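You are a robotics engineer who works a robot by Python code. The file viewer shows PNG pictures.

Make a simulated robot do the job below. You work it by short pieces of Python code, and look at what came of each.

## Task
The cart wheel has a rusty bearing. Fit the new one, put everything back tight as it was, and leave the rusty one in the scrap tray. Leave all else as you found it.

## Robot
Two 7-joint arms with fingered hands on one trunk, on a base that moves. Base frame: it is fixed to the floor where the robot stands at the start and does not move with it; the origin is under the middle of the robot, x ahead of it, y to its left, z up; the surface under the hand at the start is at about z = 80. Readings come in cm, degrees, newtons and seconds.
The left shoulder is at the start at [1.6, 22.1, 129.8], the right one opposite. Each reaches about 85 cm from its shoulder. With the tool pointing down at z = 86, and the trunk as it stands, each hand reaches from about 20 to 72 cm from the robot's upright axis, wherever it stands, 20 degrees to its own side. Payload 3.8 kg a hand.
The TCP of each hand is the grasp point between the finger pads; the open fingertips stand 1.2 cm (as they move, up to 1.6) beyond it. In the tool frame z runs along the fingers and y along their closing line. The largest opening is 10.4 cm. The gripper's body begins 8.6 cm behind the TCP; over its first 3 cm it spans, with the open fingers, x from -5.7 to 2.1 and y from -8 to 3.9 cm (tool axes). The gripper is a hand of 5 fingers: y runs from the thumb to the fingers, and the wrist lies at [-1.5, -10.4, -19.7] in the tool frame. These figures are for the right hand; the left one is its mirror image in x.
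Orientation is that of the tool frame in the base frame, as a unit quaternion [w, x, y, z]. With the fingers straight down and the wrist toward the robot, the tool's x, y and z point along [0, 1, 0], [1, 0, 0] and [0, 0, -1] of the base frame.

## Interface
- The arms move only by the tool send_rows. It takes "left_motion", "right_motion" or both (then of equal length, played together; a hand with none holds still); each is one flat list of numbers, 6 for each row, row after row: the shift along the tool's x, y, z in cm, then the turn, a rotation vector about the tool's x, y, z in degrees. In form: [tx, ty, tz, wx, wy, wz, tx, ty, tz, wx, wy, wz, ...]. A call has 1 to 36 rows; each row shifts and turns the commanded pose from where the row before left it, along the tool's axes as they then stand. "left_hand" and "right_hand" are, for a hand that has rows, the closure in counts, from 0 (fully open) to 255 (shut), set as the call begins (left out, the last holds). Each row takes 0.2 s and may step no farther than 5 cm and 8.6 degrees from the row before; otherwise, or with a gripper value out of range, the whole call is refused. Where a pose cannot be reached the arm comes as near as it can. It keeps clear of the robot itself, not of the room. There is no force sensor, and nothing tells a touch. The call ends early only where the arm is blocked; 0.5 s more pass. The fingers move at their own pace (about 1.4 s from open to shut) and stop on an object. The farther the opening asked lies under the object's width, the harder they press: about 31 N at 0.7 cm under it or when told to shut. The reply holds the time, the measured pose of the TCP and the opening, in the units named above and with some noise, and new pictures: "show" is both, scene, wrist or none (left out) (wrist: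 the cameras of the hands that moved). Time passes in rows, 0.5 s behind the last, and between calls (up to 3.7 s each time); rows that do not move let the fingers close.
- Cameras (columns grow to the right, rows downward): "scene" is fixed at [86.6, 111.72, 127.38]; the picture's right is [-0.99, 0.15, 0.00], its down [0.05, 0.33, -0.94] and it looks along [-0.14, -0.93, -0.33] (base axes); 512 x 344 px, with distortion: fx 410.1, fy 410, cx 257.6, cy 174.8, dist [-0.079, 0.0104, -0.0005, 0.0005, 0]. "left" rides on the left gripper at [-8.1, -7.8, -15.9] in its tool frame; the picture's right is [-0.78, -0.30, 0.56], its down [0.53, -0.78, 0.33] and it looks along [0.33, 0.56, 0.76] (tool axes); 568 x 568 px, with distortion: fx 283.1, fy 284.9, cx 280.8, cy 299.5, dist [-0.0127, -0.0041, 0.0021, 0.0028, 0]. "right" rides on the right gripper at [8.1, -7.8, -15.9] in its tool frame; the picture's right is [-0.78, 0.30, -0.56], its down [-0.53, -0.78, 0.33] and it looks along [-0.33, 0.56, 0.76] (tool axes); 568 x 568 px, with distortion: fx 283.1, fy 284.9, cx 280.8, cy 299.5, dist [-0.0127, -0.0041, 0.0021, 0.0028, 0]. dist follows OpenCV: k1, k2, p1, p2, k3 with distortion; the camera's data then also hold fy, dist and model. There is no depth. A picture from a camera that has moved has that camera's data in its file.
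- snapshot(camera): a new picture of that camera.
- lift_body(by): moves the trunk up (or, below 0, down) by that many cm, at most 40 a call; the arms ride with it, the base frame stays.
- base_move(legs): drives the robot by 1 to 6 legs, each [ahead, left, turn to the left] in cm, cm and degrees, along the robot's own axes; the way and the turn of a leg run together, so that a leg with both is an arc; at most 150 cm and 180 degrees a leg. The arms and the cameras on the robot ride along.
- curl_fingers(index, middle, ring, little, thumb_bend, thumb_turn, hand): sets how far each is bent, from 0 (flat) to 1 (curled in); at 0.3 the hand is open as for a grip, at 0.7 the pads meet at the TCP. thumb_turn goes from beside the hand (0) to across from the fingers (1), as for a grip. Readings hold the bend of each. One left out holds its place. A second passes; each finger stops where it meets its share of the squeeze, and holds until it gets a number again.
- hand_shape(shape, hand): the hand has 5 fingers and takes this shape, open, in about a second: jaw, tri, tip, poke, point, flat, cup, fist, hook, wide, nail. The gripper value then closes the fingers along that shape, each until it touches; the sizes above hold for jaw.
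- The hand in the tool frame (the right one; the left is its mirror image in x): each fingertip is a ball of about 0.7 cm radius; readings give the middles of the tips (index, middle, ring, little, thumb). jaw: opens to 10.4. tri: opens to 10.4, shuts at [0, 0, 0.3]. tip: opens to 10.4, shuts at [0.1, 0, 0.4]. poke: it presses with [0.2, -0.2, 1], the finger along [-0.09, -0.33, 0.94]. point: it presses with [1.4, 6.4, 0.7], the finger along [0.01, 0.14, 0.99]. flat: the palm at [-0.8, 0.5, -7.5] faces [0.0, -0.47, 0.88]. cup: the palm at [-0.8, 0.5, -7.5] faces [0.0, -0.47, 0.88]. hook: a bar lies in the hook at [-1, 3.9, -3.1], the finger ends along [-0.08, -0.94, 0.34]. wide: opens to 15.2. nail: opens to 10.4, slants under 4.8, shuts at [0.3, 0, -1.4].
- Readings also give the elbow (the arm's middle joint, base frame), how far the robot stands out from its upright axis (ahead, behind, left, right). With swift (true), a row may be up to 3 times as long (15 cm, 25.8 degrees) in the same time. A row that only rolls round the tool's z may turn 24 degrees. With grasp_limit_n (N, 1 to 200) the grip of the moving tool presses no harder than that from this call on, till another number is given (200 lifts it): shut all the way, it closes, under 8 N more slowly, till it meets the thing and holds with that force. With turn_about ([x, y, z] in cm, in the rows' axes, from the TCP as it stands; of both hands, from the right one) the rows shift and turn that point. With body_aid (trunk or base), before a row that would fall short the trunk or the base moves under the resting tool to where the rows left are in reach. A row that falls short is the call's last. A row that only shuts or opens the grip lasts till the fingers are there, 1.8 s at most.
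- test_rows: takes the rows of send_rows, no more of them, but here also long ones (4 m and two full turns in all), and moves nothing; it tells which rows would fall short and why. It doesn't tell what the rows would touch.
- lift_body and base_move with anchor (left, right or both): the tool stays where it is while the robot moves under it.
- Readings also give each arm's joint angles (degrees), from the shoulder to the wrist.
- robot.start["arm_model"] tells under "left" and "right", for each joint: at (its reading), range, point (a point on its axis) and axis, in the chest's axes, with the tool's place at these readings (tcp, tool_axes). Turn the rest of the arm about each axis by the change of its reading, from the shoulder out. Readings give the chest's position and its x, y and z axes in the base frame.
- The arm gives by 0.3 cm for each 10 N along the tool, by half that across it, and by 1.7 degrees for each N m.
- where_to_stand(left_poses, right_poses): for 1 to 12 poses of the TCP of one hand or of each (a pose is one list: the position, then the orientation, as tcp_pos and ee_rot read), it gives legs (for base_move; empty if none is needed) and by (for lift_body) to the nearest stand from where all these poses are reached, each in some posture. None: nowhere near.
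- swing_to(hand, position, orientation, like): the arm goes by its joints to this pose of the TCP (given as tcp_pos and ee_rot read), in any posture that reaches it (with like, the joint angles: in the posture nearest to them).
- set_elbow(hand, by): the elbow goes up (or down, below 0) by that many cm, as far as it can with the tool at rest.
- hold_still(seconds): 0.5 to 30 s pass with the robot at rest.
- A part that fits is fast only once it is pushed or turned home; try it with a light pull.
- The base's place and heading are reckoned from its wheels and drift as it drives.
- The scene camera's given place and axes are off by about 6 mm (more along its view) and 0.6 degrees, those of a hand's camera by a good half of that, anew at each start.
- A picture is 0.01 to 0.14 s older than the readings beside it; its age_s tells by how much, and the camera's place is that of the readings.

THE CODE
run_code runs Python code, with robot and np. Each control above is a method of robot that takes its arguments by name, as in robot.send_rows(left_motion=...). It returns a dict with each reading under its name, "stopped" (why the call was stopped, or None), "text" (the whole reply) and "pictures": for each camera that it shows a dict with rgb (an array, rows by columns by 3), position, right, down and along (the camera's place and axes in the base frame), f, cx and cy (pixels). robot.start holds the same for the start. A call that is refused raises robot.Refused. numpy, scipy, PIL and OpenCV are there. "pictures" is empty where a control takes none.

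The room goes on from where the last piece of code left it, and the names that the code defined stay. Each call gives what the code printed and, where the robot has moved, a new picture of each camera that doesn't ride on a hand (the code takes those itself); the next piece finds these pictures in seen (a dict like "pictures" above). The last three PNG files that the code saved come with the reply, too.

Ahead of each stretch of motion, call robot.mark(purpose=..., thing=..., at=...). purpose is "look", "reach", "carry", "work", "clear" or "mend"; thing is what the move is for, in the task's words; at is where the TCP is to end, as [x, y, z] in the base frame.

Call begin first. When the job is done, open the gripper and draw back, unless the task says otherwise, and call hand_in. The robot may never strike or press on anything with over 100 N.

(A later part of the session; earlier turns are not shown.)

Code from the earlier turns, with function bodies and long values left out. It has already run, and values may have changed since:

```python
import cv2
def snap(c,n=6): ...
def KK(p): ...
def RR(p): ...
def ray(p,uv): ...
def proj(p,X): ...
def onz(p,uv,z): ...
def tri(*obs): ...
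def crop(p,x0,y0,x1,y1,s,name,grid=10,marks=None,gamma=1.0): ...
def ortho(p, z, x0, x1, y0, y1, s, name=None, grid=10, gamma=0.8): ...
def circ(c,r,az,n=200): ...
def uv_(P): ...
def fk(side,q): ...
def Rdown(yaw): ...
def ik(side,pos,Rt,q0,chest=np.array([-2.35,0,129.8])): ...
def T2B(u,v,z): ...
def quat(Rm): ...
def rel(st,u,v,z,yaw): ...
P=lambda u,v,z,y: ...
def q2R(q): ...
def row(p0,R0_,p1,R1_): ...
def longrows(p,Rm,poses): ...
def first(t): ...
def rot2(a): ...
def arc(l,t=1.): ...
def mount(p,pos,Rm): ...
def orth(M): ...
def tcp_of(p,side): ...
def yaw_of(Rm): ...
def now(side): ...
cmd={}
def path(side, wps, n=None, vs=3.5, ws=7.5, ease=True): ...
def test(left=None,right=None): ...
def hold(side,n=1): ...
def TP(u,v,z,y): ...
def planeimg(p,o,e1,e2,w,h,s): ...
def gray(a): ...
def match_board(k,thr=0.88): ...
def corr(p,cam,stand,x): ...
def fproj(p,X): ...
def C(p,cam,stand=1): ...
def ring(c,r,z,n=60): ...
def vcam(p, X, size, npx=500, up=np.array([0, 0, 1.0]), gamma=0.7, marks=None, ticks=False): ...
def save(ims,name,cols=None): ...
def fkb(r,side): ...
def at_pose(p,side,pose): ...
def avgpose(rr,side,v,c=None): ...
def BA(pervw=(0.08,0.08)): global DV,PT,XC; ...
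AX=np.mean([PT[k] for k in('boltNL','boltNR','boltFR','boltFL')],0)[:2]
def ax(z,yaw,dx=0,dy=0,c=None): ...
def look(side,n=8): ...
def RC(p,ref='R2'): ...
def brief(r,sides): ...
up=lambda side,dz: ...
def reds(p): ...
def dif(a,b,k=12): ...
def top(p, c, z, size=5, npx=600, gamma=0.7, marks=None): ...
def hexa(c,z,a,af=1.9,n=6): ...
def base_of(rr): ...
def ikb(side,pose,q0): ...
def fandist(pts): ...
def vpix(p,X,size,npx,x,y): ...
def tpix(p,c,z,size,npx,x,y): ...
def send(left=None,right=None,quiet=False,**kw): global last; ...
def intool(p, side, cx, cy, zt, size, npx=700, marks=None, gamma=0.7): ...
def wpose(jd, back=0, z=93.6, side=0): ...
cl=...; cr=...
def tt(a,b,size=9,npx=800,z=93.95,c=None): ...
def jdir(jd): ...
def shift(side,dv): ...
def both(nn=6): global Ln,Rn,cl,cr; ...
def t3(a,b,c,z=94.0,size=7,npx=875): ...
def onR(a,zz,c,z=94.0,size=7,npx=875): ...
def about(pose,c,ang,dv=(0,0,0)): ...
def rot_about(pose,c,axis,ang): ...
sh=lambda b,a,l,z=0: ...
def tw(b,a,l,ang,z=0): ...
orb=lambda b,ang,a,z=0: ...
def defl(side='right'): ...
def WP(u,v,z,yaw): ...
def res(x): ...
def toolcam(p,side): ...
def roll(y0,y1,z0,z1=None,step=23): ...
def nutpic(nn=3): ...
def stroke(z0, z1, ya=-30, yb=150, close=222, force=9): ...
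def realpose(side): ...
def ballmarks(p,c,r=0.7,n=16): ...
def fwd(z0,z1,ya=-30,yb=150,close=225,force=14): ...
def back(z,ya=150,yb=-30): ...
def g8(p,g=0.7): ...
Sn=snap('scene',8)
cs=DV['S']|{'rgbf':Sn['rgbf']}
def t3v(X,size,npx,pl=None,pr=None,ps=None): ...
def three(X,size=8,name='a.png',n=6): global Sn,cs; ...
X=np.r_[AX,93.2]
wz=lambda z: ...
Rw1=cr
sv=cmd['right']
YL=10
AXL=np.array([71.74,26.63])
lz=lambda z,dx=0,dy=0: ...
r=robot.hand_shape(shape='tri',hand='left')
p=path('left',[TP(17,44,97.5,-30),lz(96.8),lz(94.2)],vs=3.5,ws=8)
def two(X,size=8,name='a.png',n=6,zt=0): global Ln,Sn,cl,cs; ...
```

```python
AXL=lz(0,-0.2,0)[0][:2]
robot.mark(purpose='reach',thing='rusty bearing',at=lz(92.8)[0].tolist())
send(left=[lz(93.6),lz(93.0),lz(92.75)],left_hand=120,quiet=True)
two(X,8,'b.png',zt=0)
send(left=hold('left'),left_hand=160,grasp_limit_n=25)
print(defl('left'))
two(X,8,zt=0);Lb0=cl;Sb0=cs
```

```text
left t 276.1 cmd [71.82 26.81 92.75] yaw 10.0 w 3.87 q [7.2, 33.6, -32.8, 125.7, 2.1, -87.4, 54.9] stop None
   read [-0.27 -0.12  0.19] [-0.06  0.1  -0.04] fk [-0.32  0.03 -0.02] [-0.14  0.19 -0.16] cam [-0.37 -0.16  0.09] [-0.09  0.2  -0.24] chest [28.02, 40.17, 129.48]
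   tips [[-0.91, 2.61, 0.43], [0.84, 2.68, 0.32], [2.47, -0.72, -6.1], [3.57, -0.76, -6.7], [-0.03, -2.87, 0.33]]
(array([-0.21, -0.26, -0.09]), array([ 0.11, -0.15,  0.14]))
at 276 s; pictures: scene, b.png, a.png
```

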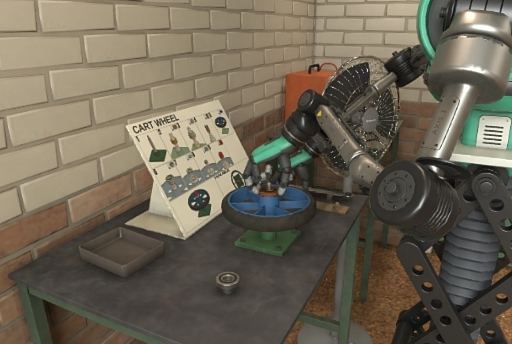

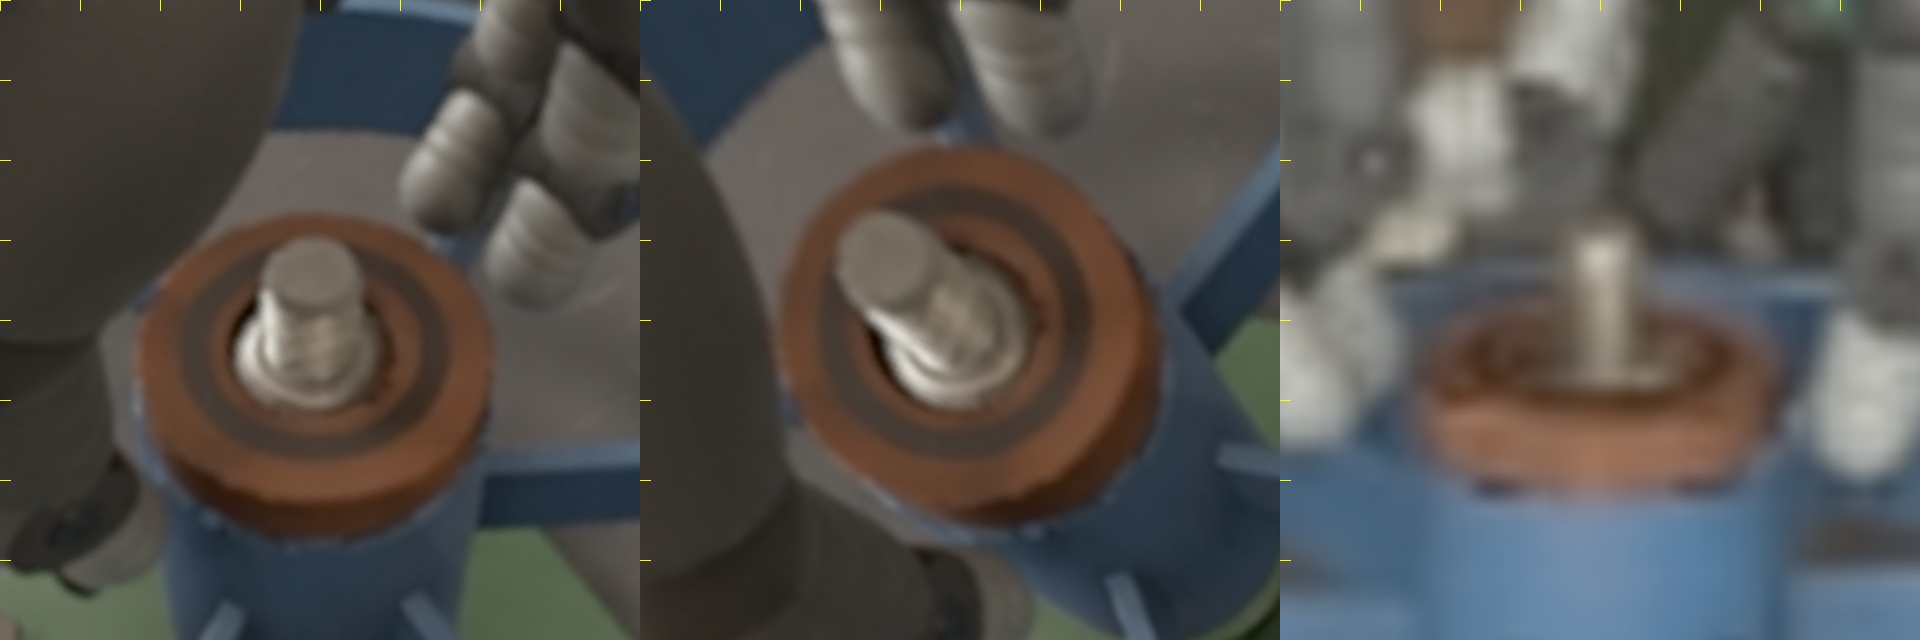

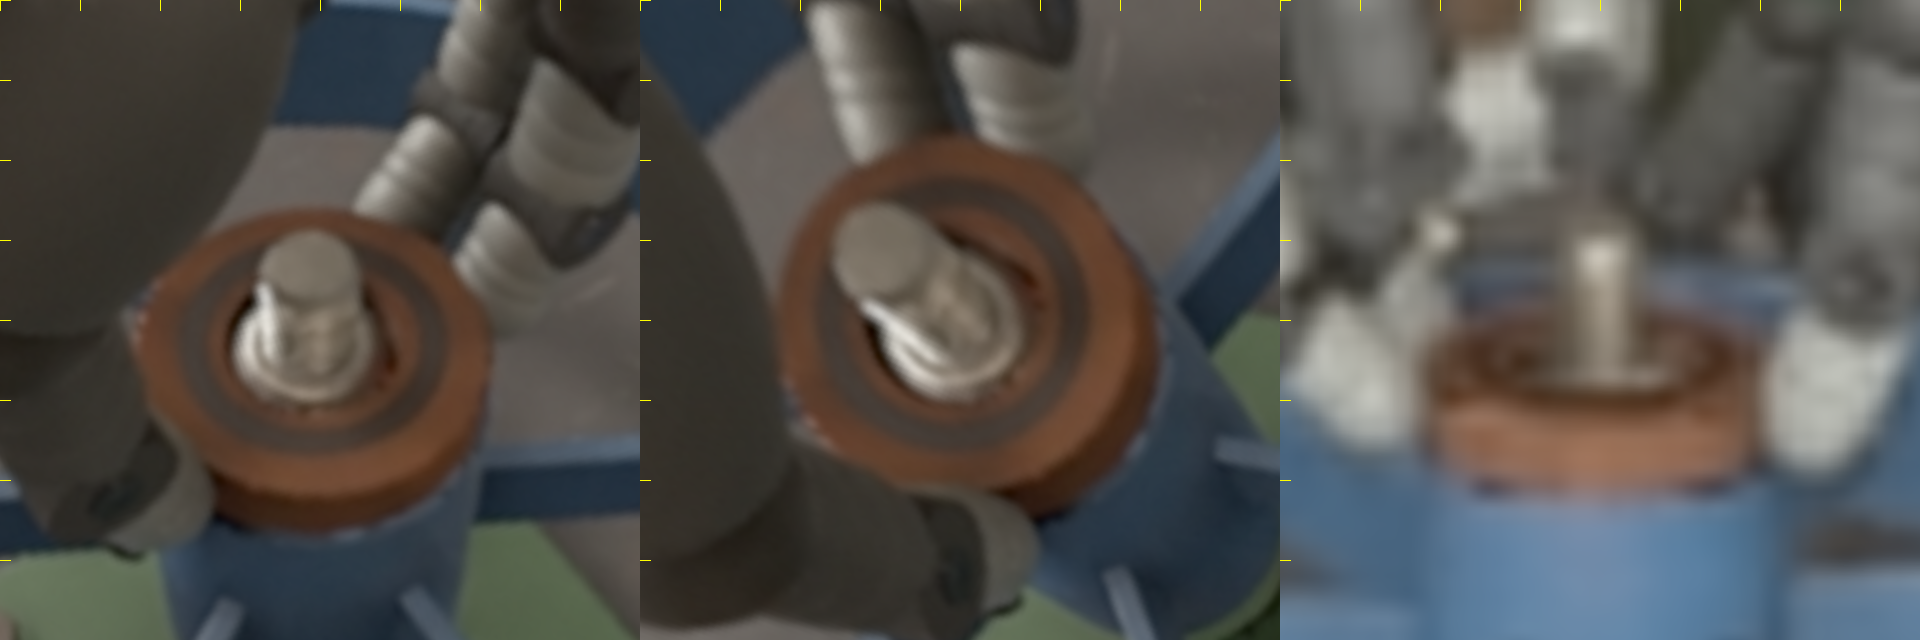

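```python
robot.mark(purpose='work',thing='rusty bearing',at=lz(93.45)[0].tolist())
bgrip=cmd['left']
send(left=[lz(92.95),lz(93.2),lz(93.45)])
print(defl('left'))
two(X,8,zt=0)
save([vcam(Sb0,np.r_[AX,89],26,900,ticks=True),vcam(cs,np.r_[AX,89],26,900,ticks=True)],'b.png')
```

```text
left t 277.3 cmd [71.82 26.81 93.45] yaw 10.0 w 3.93 q [7.5, 33.7, -32.3, 126.2, 2.7, -88.2, 54.5] stop None
   read [-0.09  0.11 -0.15] [ 0.03  0.16 -0.04] fk [-0.19  0.15 -0.23] [-0.03  0.23 -0.12] cam [-0.28 -0.16 -0.09] [-0.    0.23 -0.26] chest [28.02, 40.17, 129.48]
   tips [[-0.91, 2.61, 0.43], [0.88, 2.66, 0.5], [2.45, -0.46, -6.3], [3.7, -0.6, -6.79], [0.03, -2.88, 0.28]]
(array([-0.05, -0.18,  0.16]), array([ 0.19, -0.08,  0.14]))
at 277 s; pictures: scene, a.png, b.png
```

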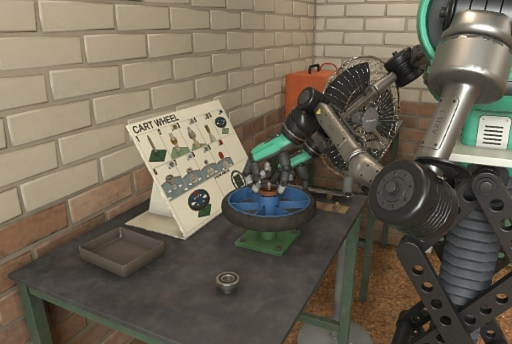

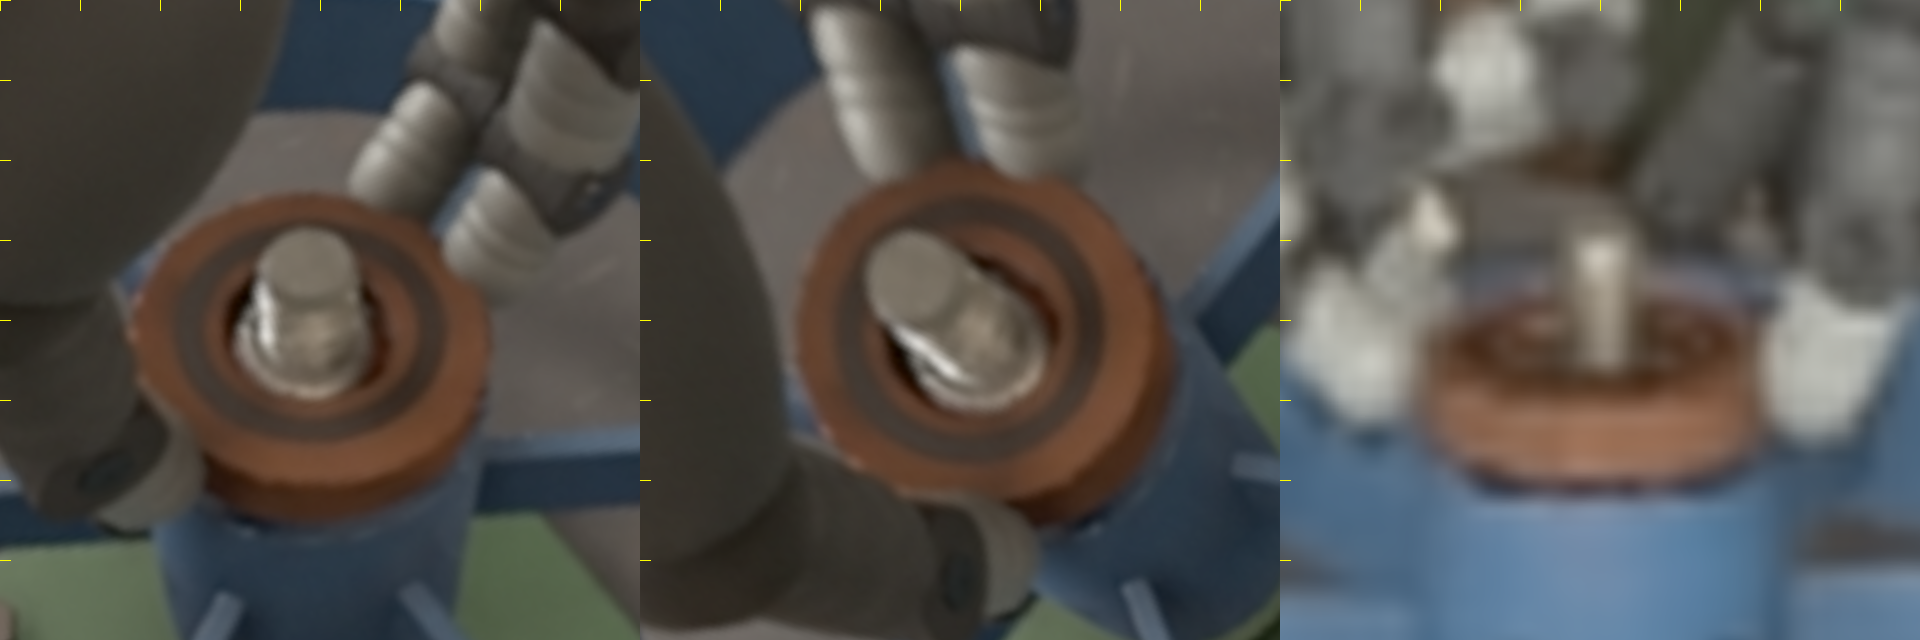

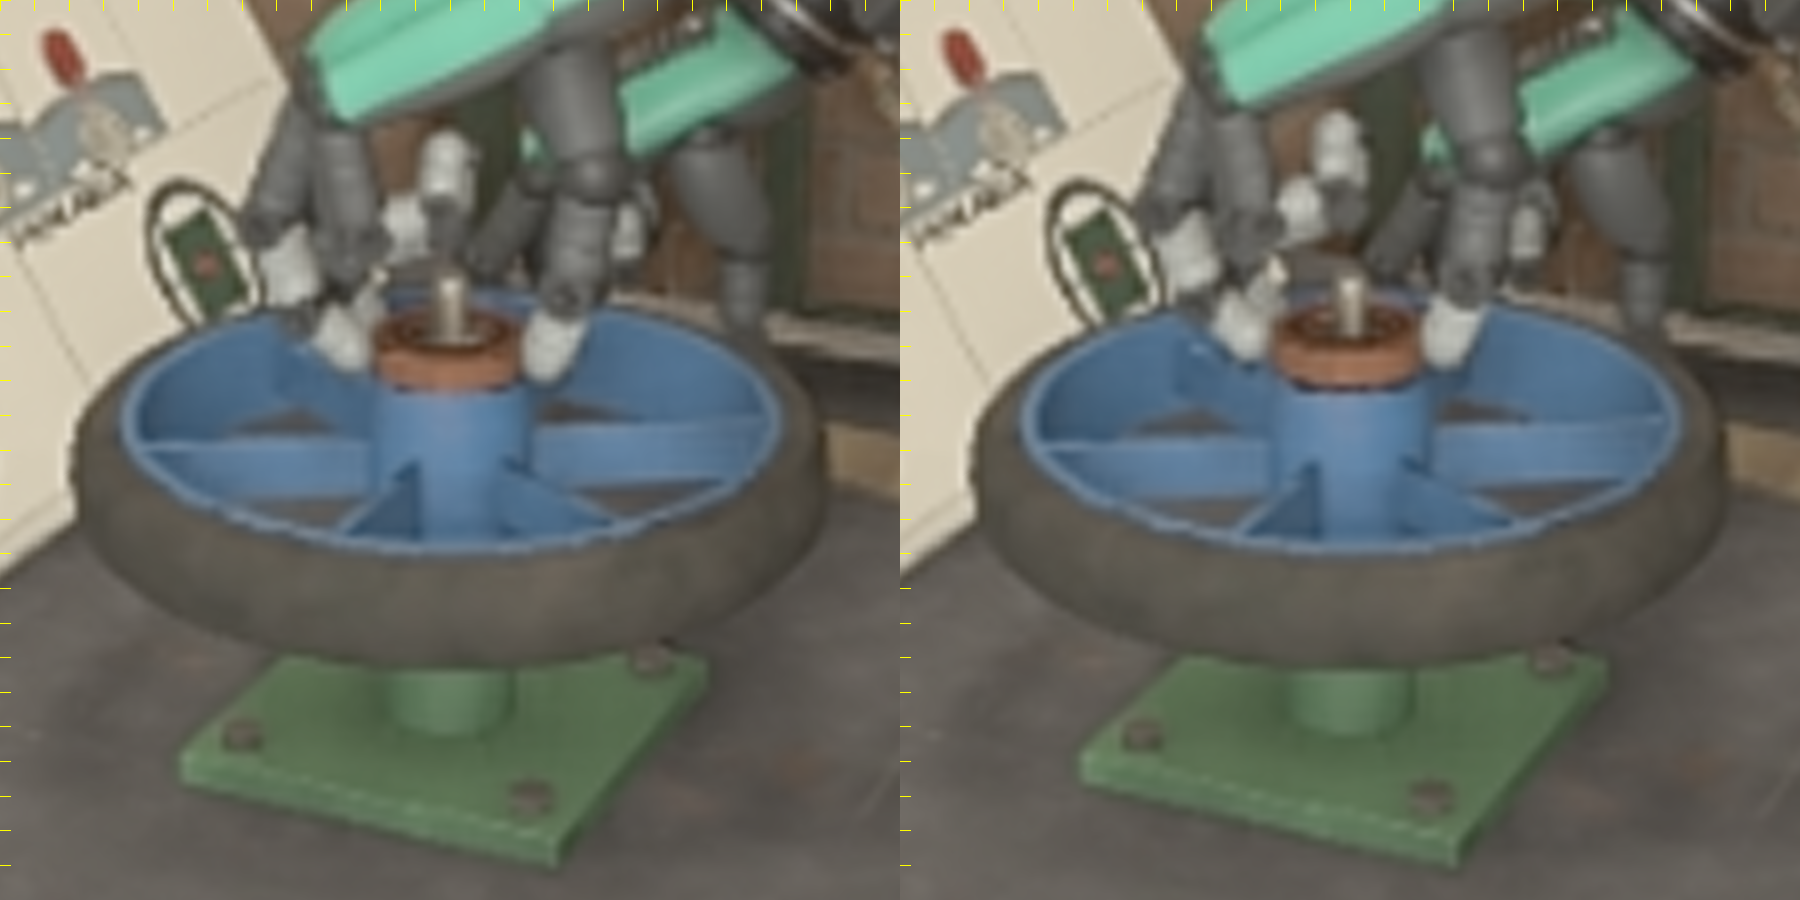

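```python
robot.mark(purpose='work',thing='rusty bearing',at=lz(94.25)[0].tolist())
send(left=[lz(93.7),lz(94.0),lz(94.25)])
print(defl('left'))
two(X,8,zt=0)
```

```text
left t 278.6 cmd [71.82 26.81 94.25] yaw 10.0 w 3.84 q [8.4, 33.5, -31.8, 127.1, 3.5, -89.8, 53.9] stop None
   read [ 0.02 -0.04  0.17] [-0.06  0.1  -0.04] fk [-0.09  0.08  0.  ] [-0.08  0.23 -0.18] cam [-0.15 -0.22  0.18] [-0.09  0.12 -0.27] chest [28.05, 40.18, 129.48]
   tips [[-0.74, 2.63, 0.41], [0.92, 2.71, 0.48], [2.5, -0.7, -5.5], [3.56, -0.77, -6.14], [-0.06, -2.82, 0.34]]
(array([-0.09, -0.04, -0.12]), array([ 0.1 , -0.13,  0.16]))
at 279 s; pictures: scene, a.png
```

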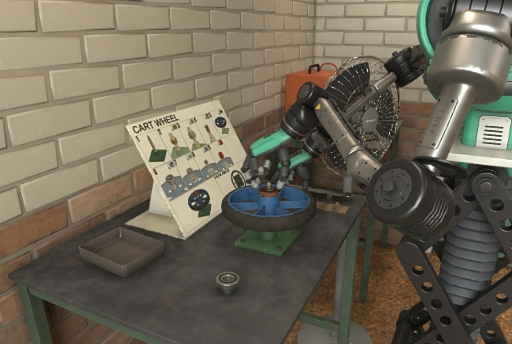

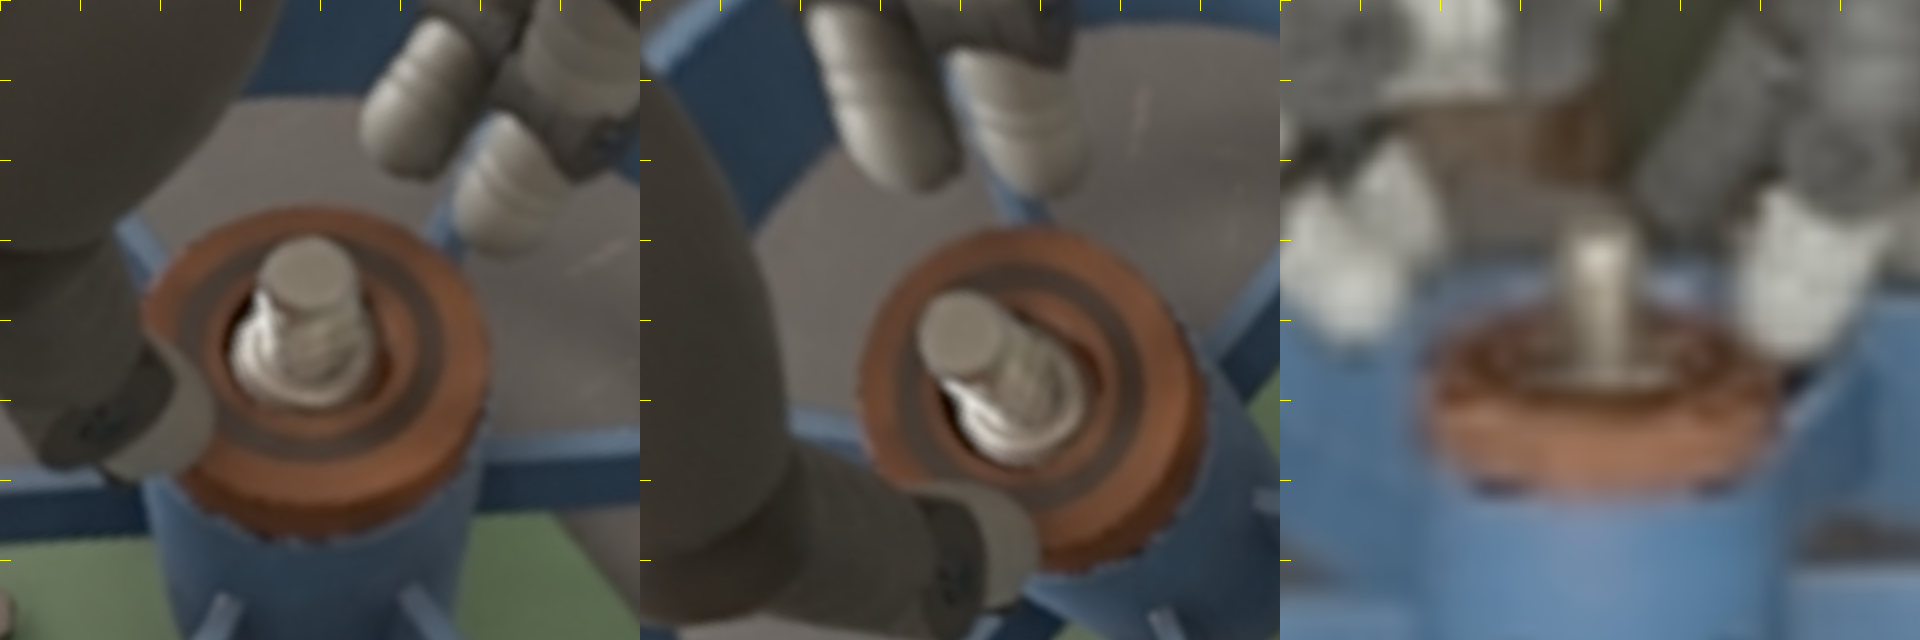

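```python
robot.mark(purpose='mend',thing='rusty bearing',at=lz(92.7)[0].tolist())
send(left=[lz(94.2),lz(93.8),lz(93.2),lz(92.85),lz(92.7)],left_hand=125,quiet=True)
send(left=hold('left'),left_hand=182,grasp_limit_n=31)
print(defl('left'))
two(X,8,'b.png',zt=0);Lb0=cl;Sb0=cs;bgrip=cmd['left']
robot.mark(purpose='work',thing='rusty bearing',at=lz(93.5)[0].tolist())
send(left=[lz(92.95),lz(93.25),lz(93.5)])
print(defl('left'))
two(X,8,zt=0)
```

```text
left t 281.5 cmd [71.82 26.81 92.7 ] yaw 10.0 w 3.4 q [7.0, 33.5, -32.5, 125.6, 2.2, -87.3, 54.6] stop None
   read [-0.18 -0.05 -0.03] [ 0.16  0.38 -0.29] fk [-0.21  0.03  0.13] [-0.08  0.3  -0.19] cam [-0.47 -0.11  0.14] [-0.01  0.34 -0.21] chest [28.08, 40.12, 129.65]
   tips [[-1.04, 2.46, 0.46], [0.93, 2.58, 0.35], [2.47, -0.69, -6.13], [3.6, -0.81, -6.74], [-0.03, -2.57, 0.29]]
(array([-0.16, -0.24, -0.08]), array([ 0.32, -0.12,  0.23]))
left t 282.6 cmd [71.82 26.81 93.5 ] yaw 10.0 w 3.52 q [7.6, 33.4, -32.3, 126.2, 2.6, -88.6, 54.3] stop None
   read [-0.3  -0.   -0.18] [ 0.07  0.32 -0.04] fk [-0.15  0.06 -0.05] [ 0.12  0.3  -0.08] cam [-0.48 -0.09 -0.15] [ 0.01  0.33 -0.18] chest [28.12, 40.12, 129.65]
   tips [[-0.94, 2.53, 0.41], [0.93, 2.58, 0.35], [2.48, -0.49, -6.49], [3.72, -0.6, -6.97], [-0.05, -2.7, 0.28]]
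(array([-0.14, -0.28,  0.13]), array([ 0.31, -0.07,  0.1 ]))
at 283 s; pictures: scene, b.png, a.png
```

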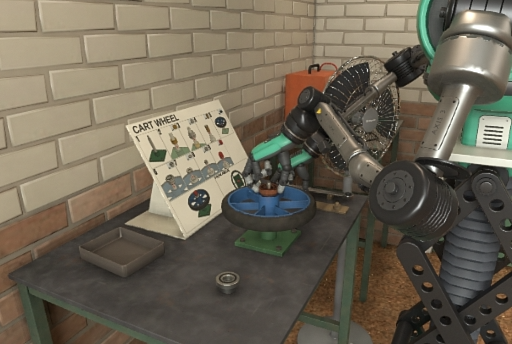

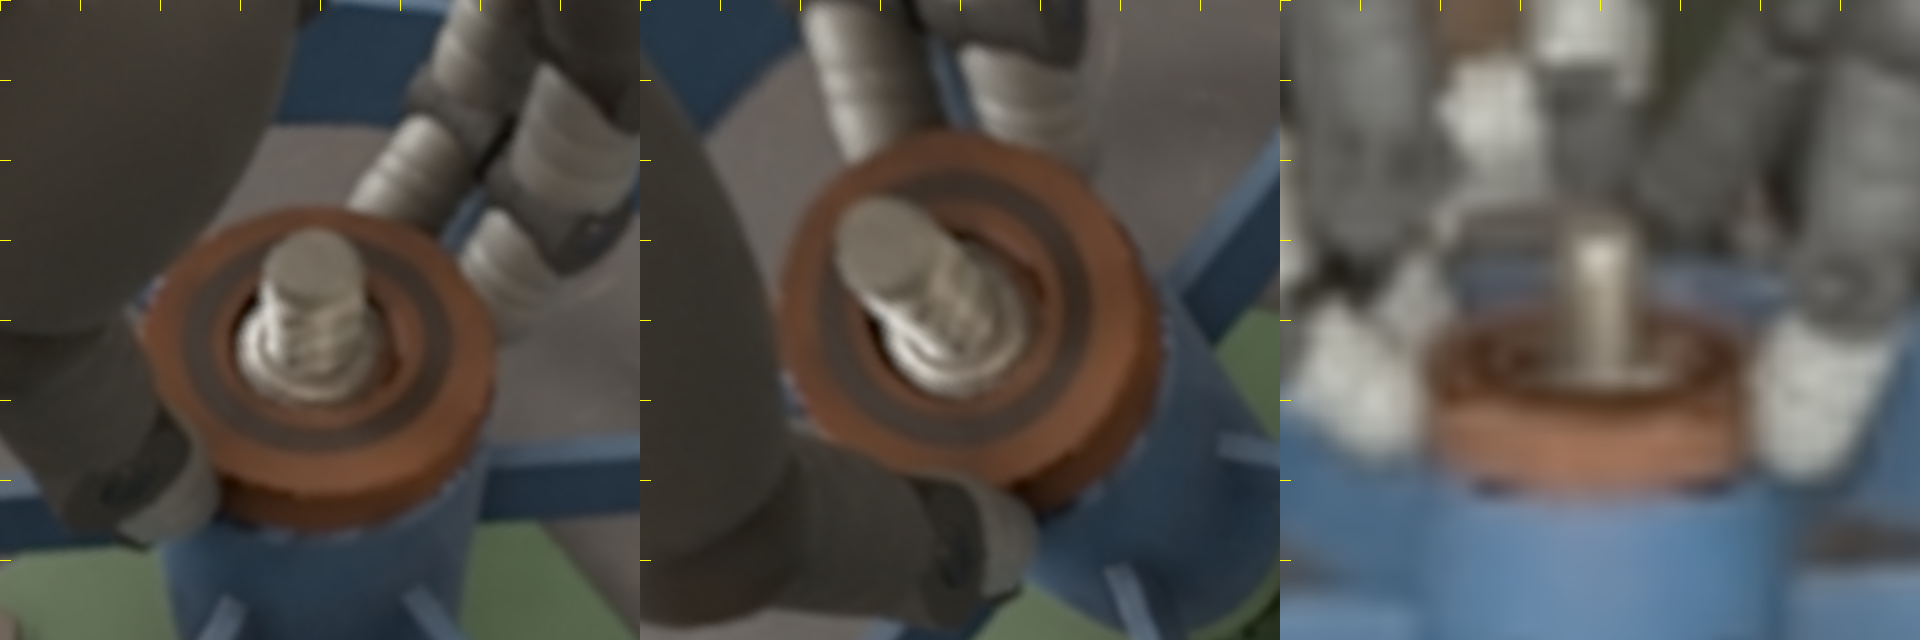

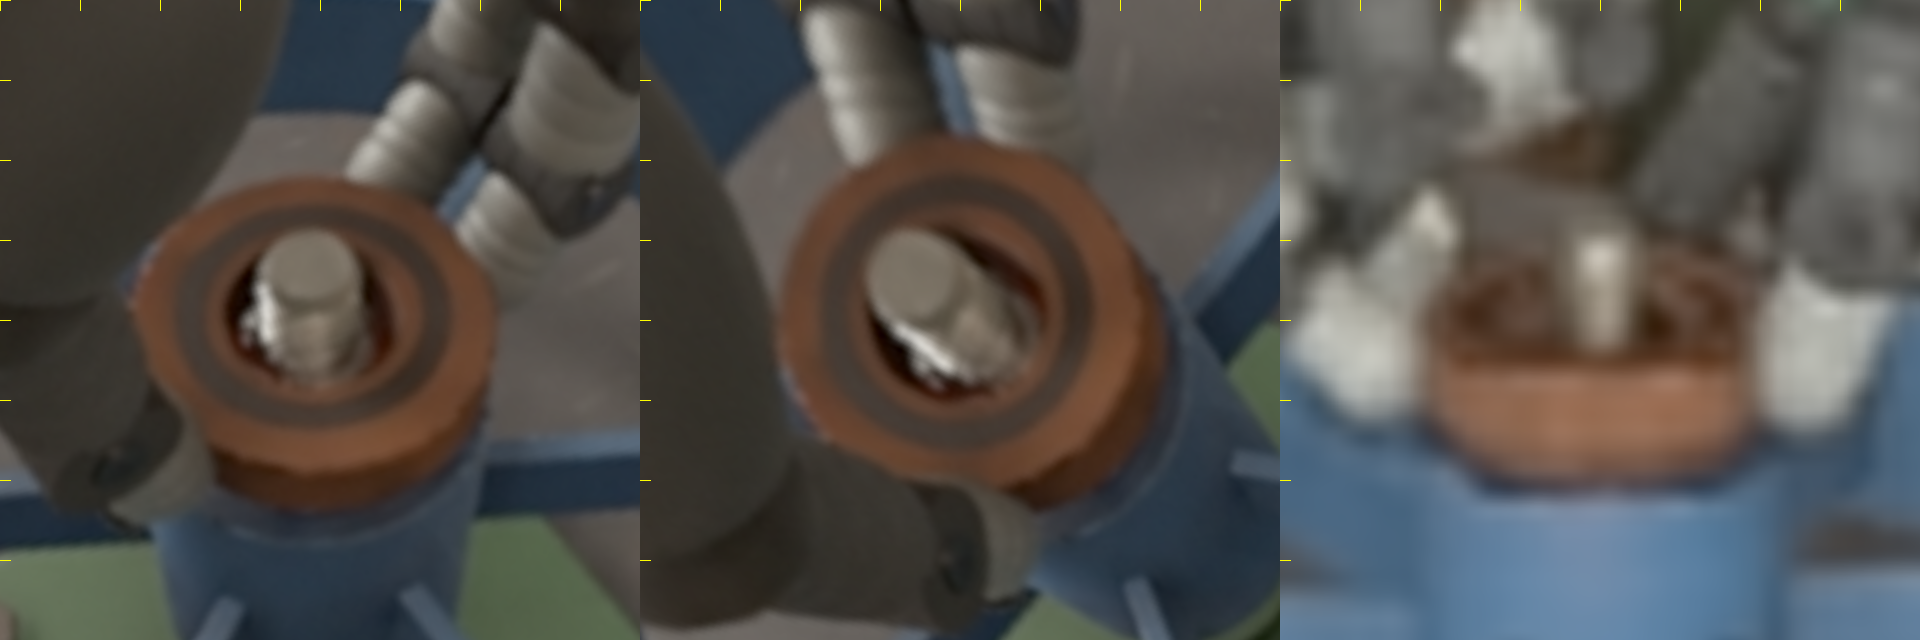

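```python
robot.mark(purpose='work',thing='rusty bearing',at=lz(95.2)[0].tolist())
send(left=[lz(93.85),lz(94.25),lz(94.75),lz(95.2)])
print(defl('left'))
two(X+[0,0,0.5],8,zt=0);Lb1=cl;Sb1=cs
```

```text
left t 284.6 cmd [71.82 26.81 95.2 ] yaw 10.0 w 3.49 q [9.3, 34.0, -31.5, 128.3, 4.6, -91.4, 53.9] stop None
   read [0.03 0.02 0.1 ] [-0.06  0.1  -0.04] fk [-0.01  0.12  0.12] [-0.06  0.22 -0.14] cam [-0.03  0.1   0.15] [-0.04  0.15 -0.29] chest [28.11, 40.07, 129.55]
   tips [[-1.01, 2.58, 0.39], [0.93, 2.58, 0.35], [2.48, -0.49, -6.49], [3.66, -0.6, -7.12], [0.1, -2.61, 0.35]]
(array([ 0.07, -0.04, -0.12]), array([ 0.12, -0.11,  0.15]))
at 285 s; pictures: scene, a.png
```

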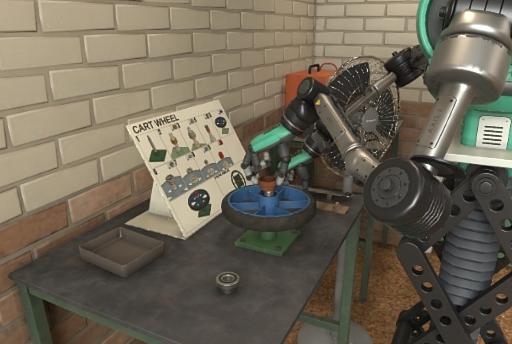

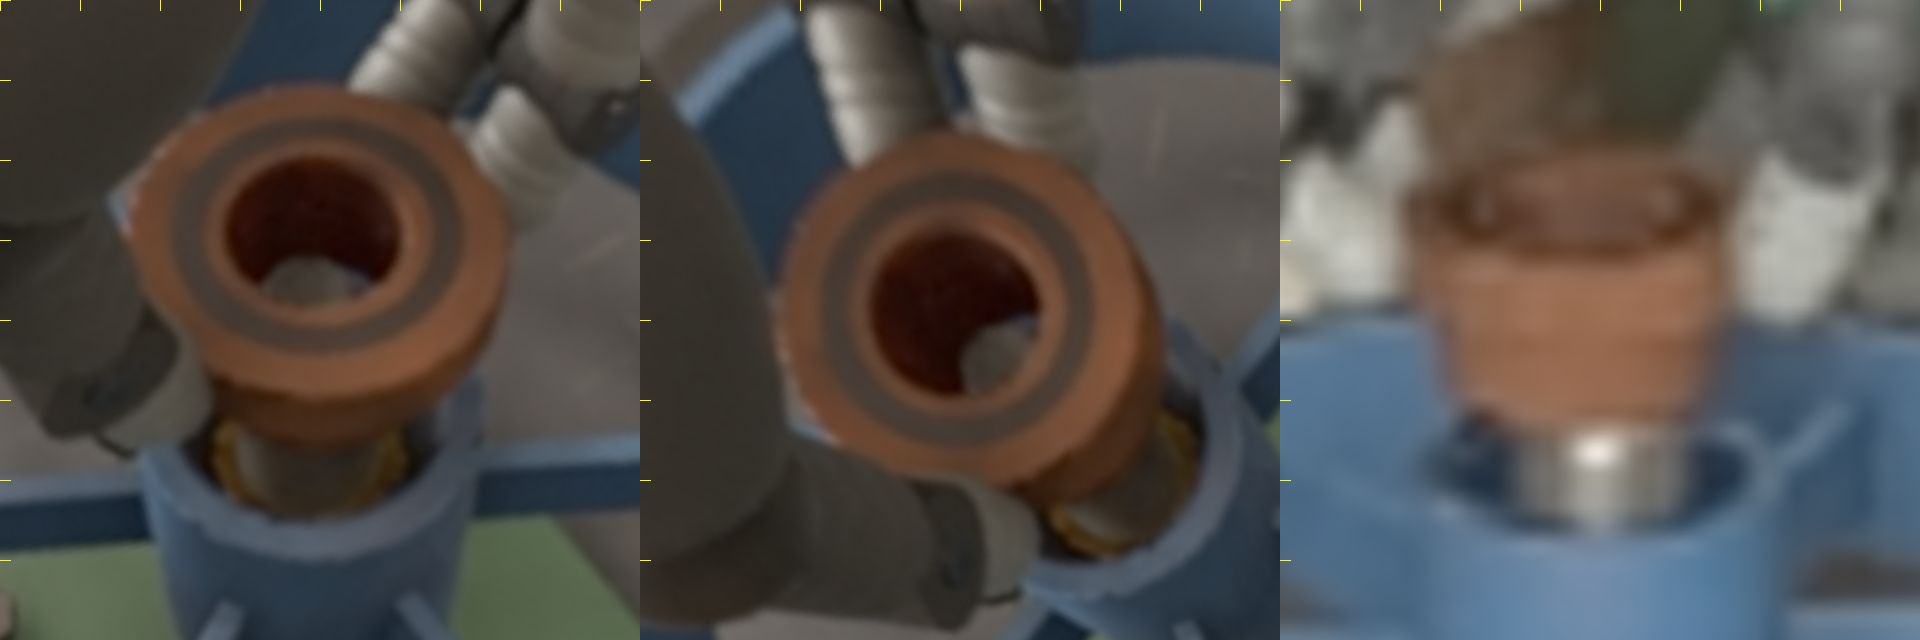

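```python
robot.mark(purpose='carry',thing='rusty bearing',at=T2B(40.2,58.3,82.5).tolist())
p=[lz(95.8),lz(96.7),lz(97.6)]
sv=cmd['left'];cmd['left']=p[-1];p+=path('left',[TP(18,42,98.5,12),TP(28,53,95,18),TP(38.5,58,89.5,22),TP(40,58.3,86.5,22)],vs=3.5);cmd['left']=sv
print(len(p),test(left=p))
send(left=p,left_hand=176,grasp_limit_n=18)
two(T2B(40.2,58.3,83),20,zt=0)
save([top(cl,T2B(40.2,58.3,0),82.8,20,700),top(cs,T2B(40.2,58.3,0),82.8,20,700),cv2.resize(g8(cl),(700,700))],'b.png')
print(reds(cl))
```

```text
15 every row is in reach
left t 288.1 cmd [103.6   30.22  86.5 ] yaw 22.0 w 3.7 q [40.9, 25.6, -22.5, 52.9, 14.9, -54.6, 32.1] stop None
   read [ 0.02 -0.04  0.27] [ 0.09  0.07 -0.04] fk [-0.12  0.28  0.12] [0.11 0.24 0.01] cam [-0.33  0.09  0.11] [-0.02  0.27 -0.03] chest [28.13, 40.08, 129.55]
   tips [[-0.94, 2.59, 0.44], [0.83, 2.73, 0.44], [2.48, -0.49, -6.49], [3.66, -0.6, -7.12], [-0.08, -2.55, 0.28]]
[(array([310.7, 343.2]), np.int32(75)), (array([314.3, 360.4]), np.int32(13))]
at 288 s; pictures: scene, a.png
```

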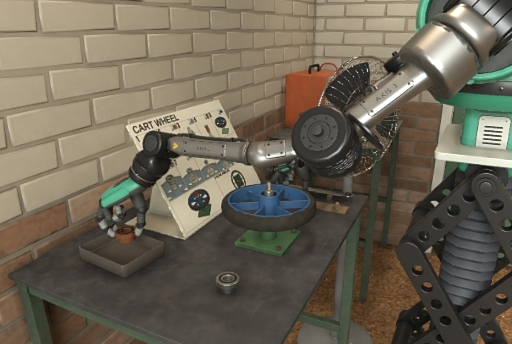

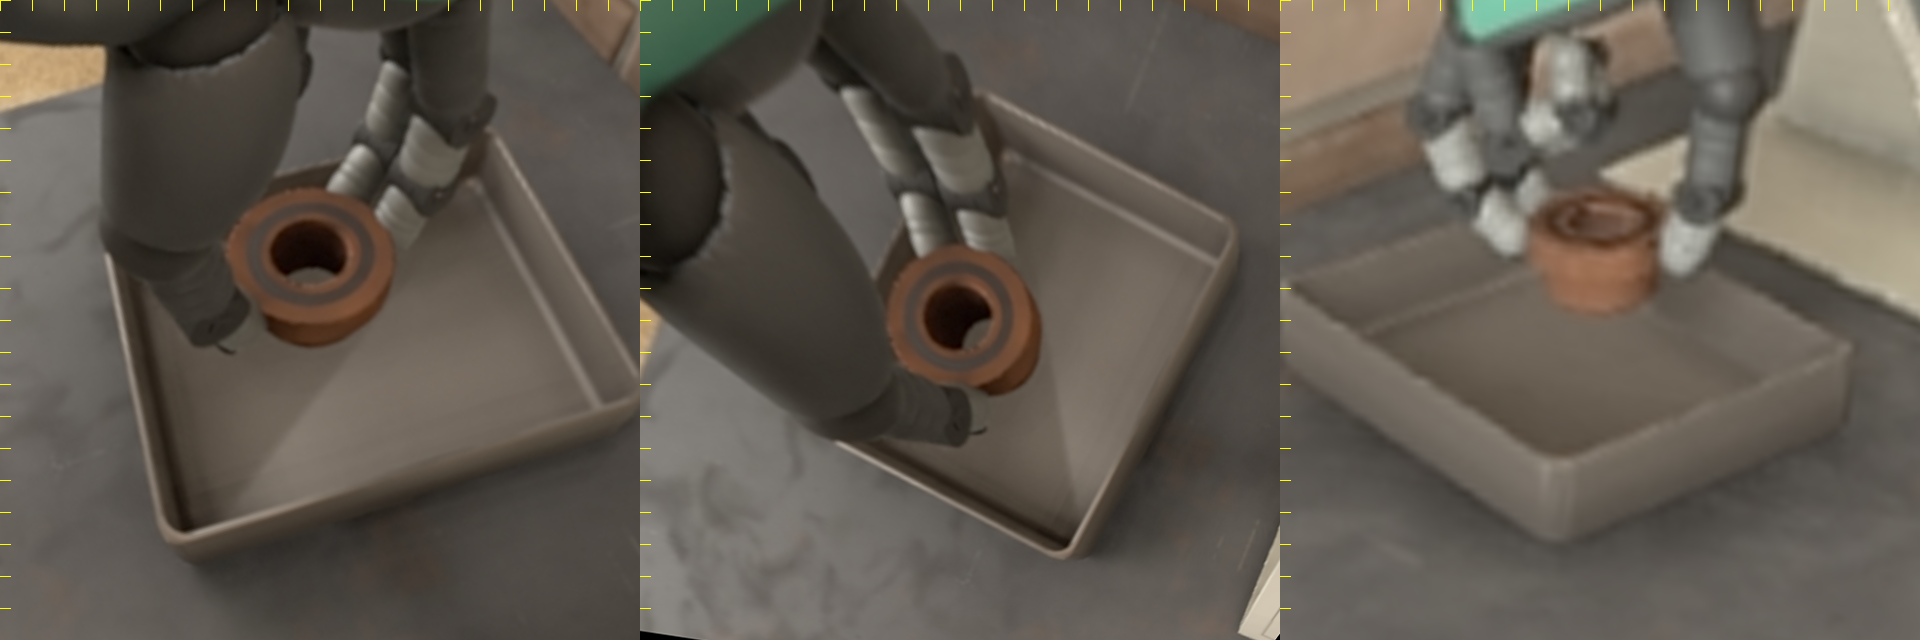

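View /workdir/runs/start0/b.png

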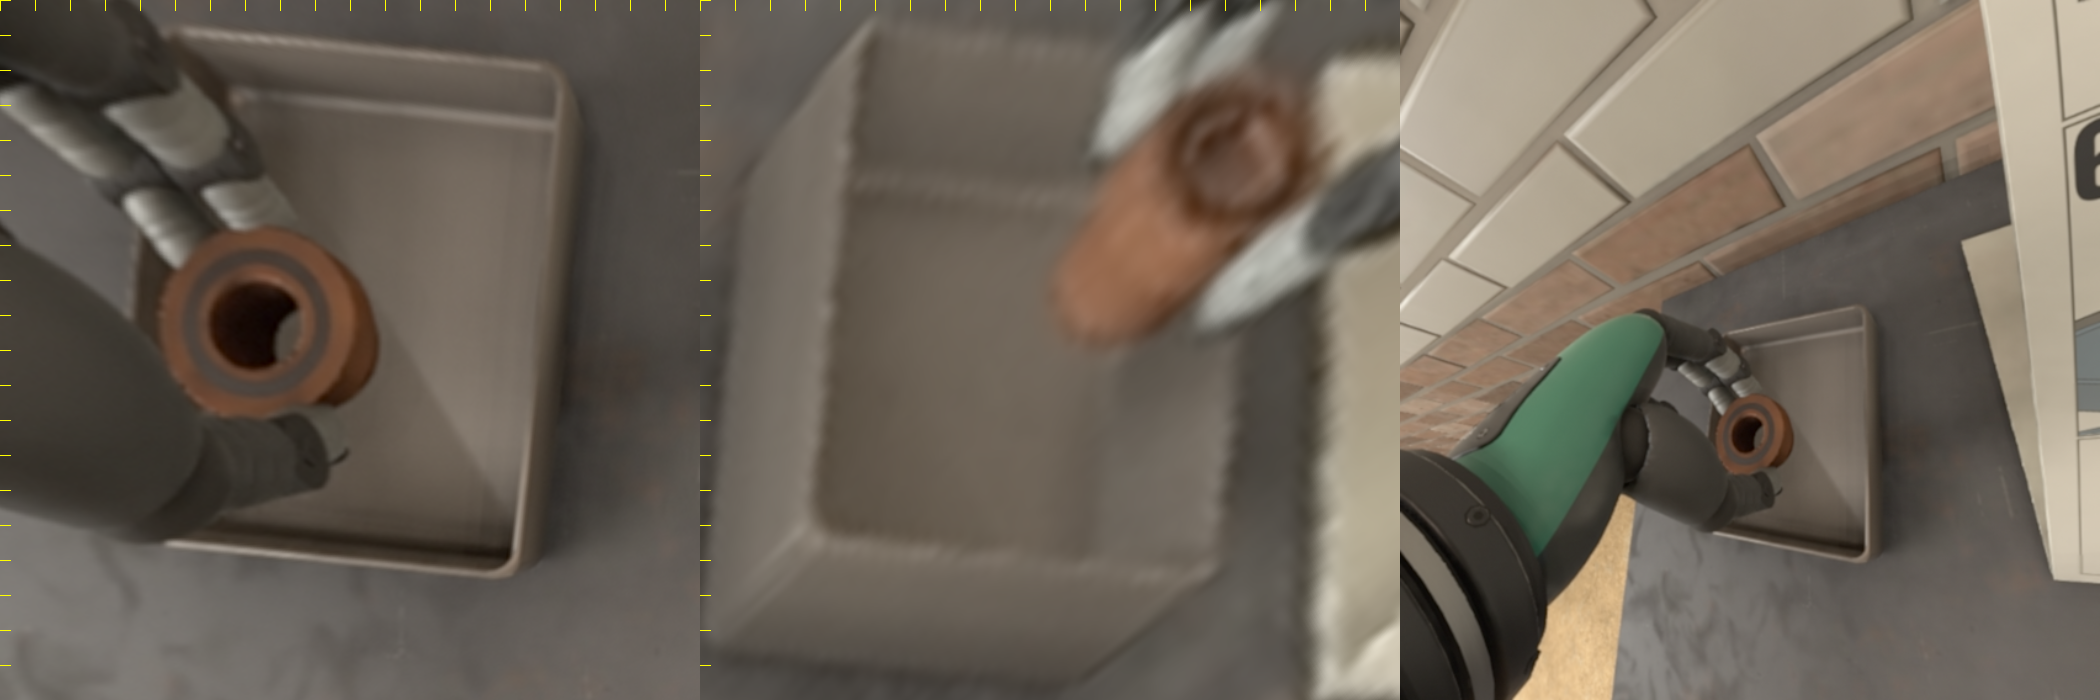

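```python
robot.mark(purpose='carry',thing='rusty bearing',at=T2B(41.2,58.5,82.25).tolist())
p=[TP(40.6,58.4,85.6,22),TP(41.1,58.5,84.2,22),TP(41.2,58.5,83.1,22),TP(41.2,58.5,82.5,22),TP(41.2,58.5,82.2,22)]
print(test(left=p));c0=cl
send(left=p);print(defl('left'))
two(T2B(41.2,58.5,81.5),12,zt=0);Lt0=cl
```

```text
every row is in reach
left t 289.4 cmd [104.7   29.71  82.2 ] yaw 22.0 w 3.7 q [47.7, 20.0, -23.7, 33.2, 13.7, -42.7, 29.6] stop None
   read [-0.17  0.11  0.32] [-0.09 -0.07  0.12] fk [-0.14  0.09  0.34] [-0.1  -0.05 -0.  ] cam [-0.18  0.01  0.4 ] [-0.16 -0.06 -0.11] chest [27.94, 40.06, 129.53]
   tips [[-0.94, 2.59, 0.44], [0.96, 2.57, 0.39], [2.48, -0.49, -6.49], [3.66, -0.6, -7.12], [-0.09, -2.61, 0.33]]
(array([ 0.03, -0.17, -0.35]), array([-0.08, -0.1 , -0.  ]))
at 289 s; pictures: scene, a.png
```

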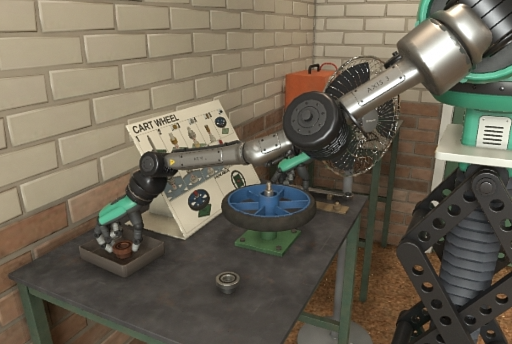

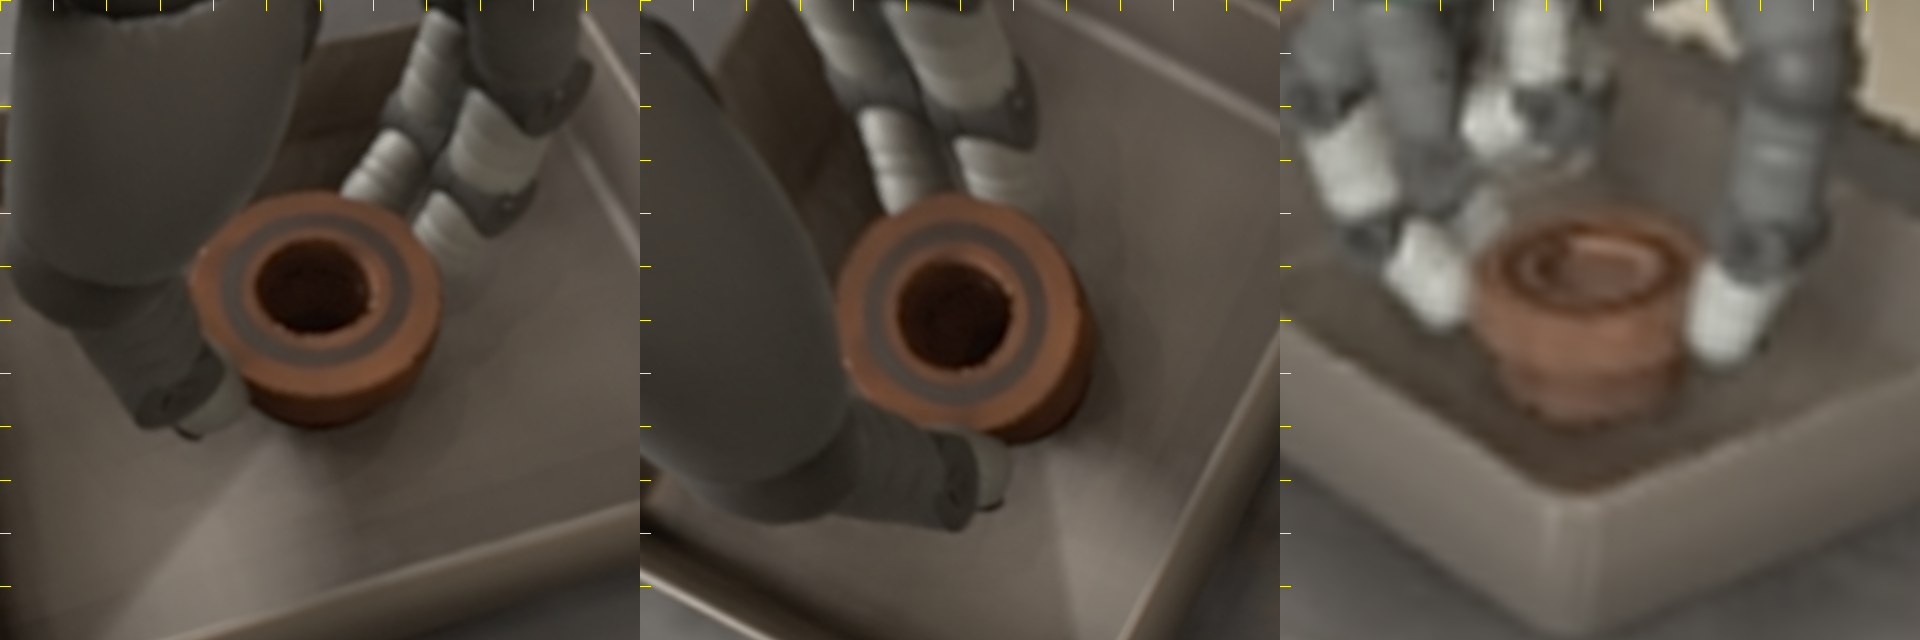

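```python
robot.mark(purpose='clear',thing='rusty bearing',at=T2B(40.5,58.5,86.5).tolist())
send(left=hold('left'),left_hand=130,quiet=True)
robot.mark(purpose='reach',thing='new bearing',at=T2B(14.6,58.8,84).tolist())
p=[TP(41.2,58.5,83.2,22),TP(41.1,58.5,85,22)]
sv=cmd['left'];cmd['left']=p[-1];p+=path('left',[TP(38,58.6,88,20),TP(22,58.8,88,14),TP(15.2,58.8,86,YL),TP(14.6,58.8,83.8,YL)],vs=4);cmd['left']=sv
print(len(p),test(left=p))
send(left=p)
NB=T2B(14.6,58.8,82.07)
two(NB,10,zt=1.7);print(reds(cl))
```

```text
11 every row is in reach
left t 293.6 cmd [82.9  44.95 83.8 ] yaw 10.0 w 5.11 q [-22.1, 49.9, -2.0, 112.7, 20.1, -50.6, 42.3] stop None
   read [-0.01  0.    0.09] [-0.12  0.19  0.31] fk [-0.07 -0.08  0.19] [-0.19  0.08  0.33] cam [-0.08 -0.08  0.04] [-0.07  0.08  0.24] chest [28.07, 40.02, 129.66]
   tips [[-0.91, 3.21, 0.43], [0.84, 3.28, 0.4], [2.5, -0.75, -5.59], [3.62, -0.8, -6.18], [0.01, -3.41, 0.29]]
[(array([268.6, 140. ]), np.int32(5)), (array([264.3, 146.3]), np.int32(6))]
at 294 s; pictures: scene, a.png
```

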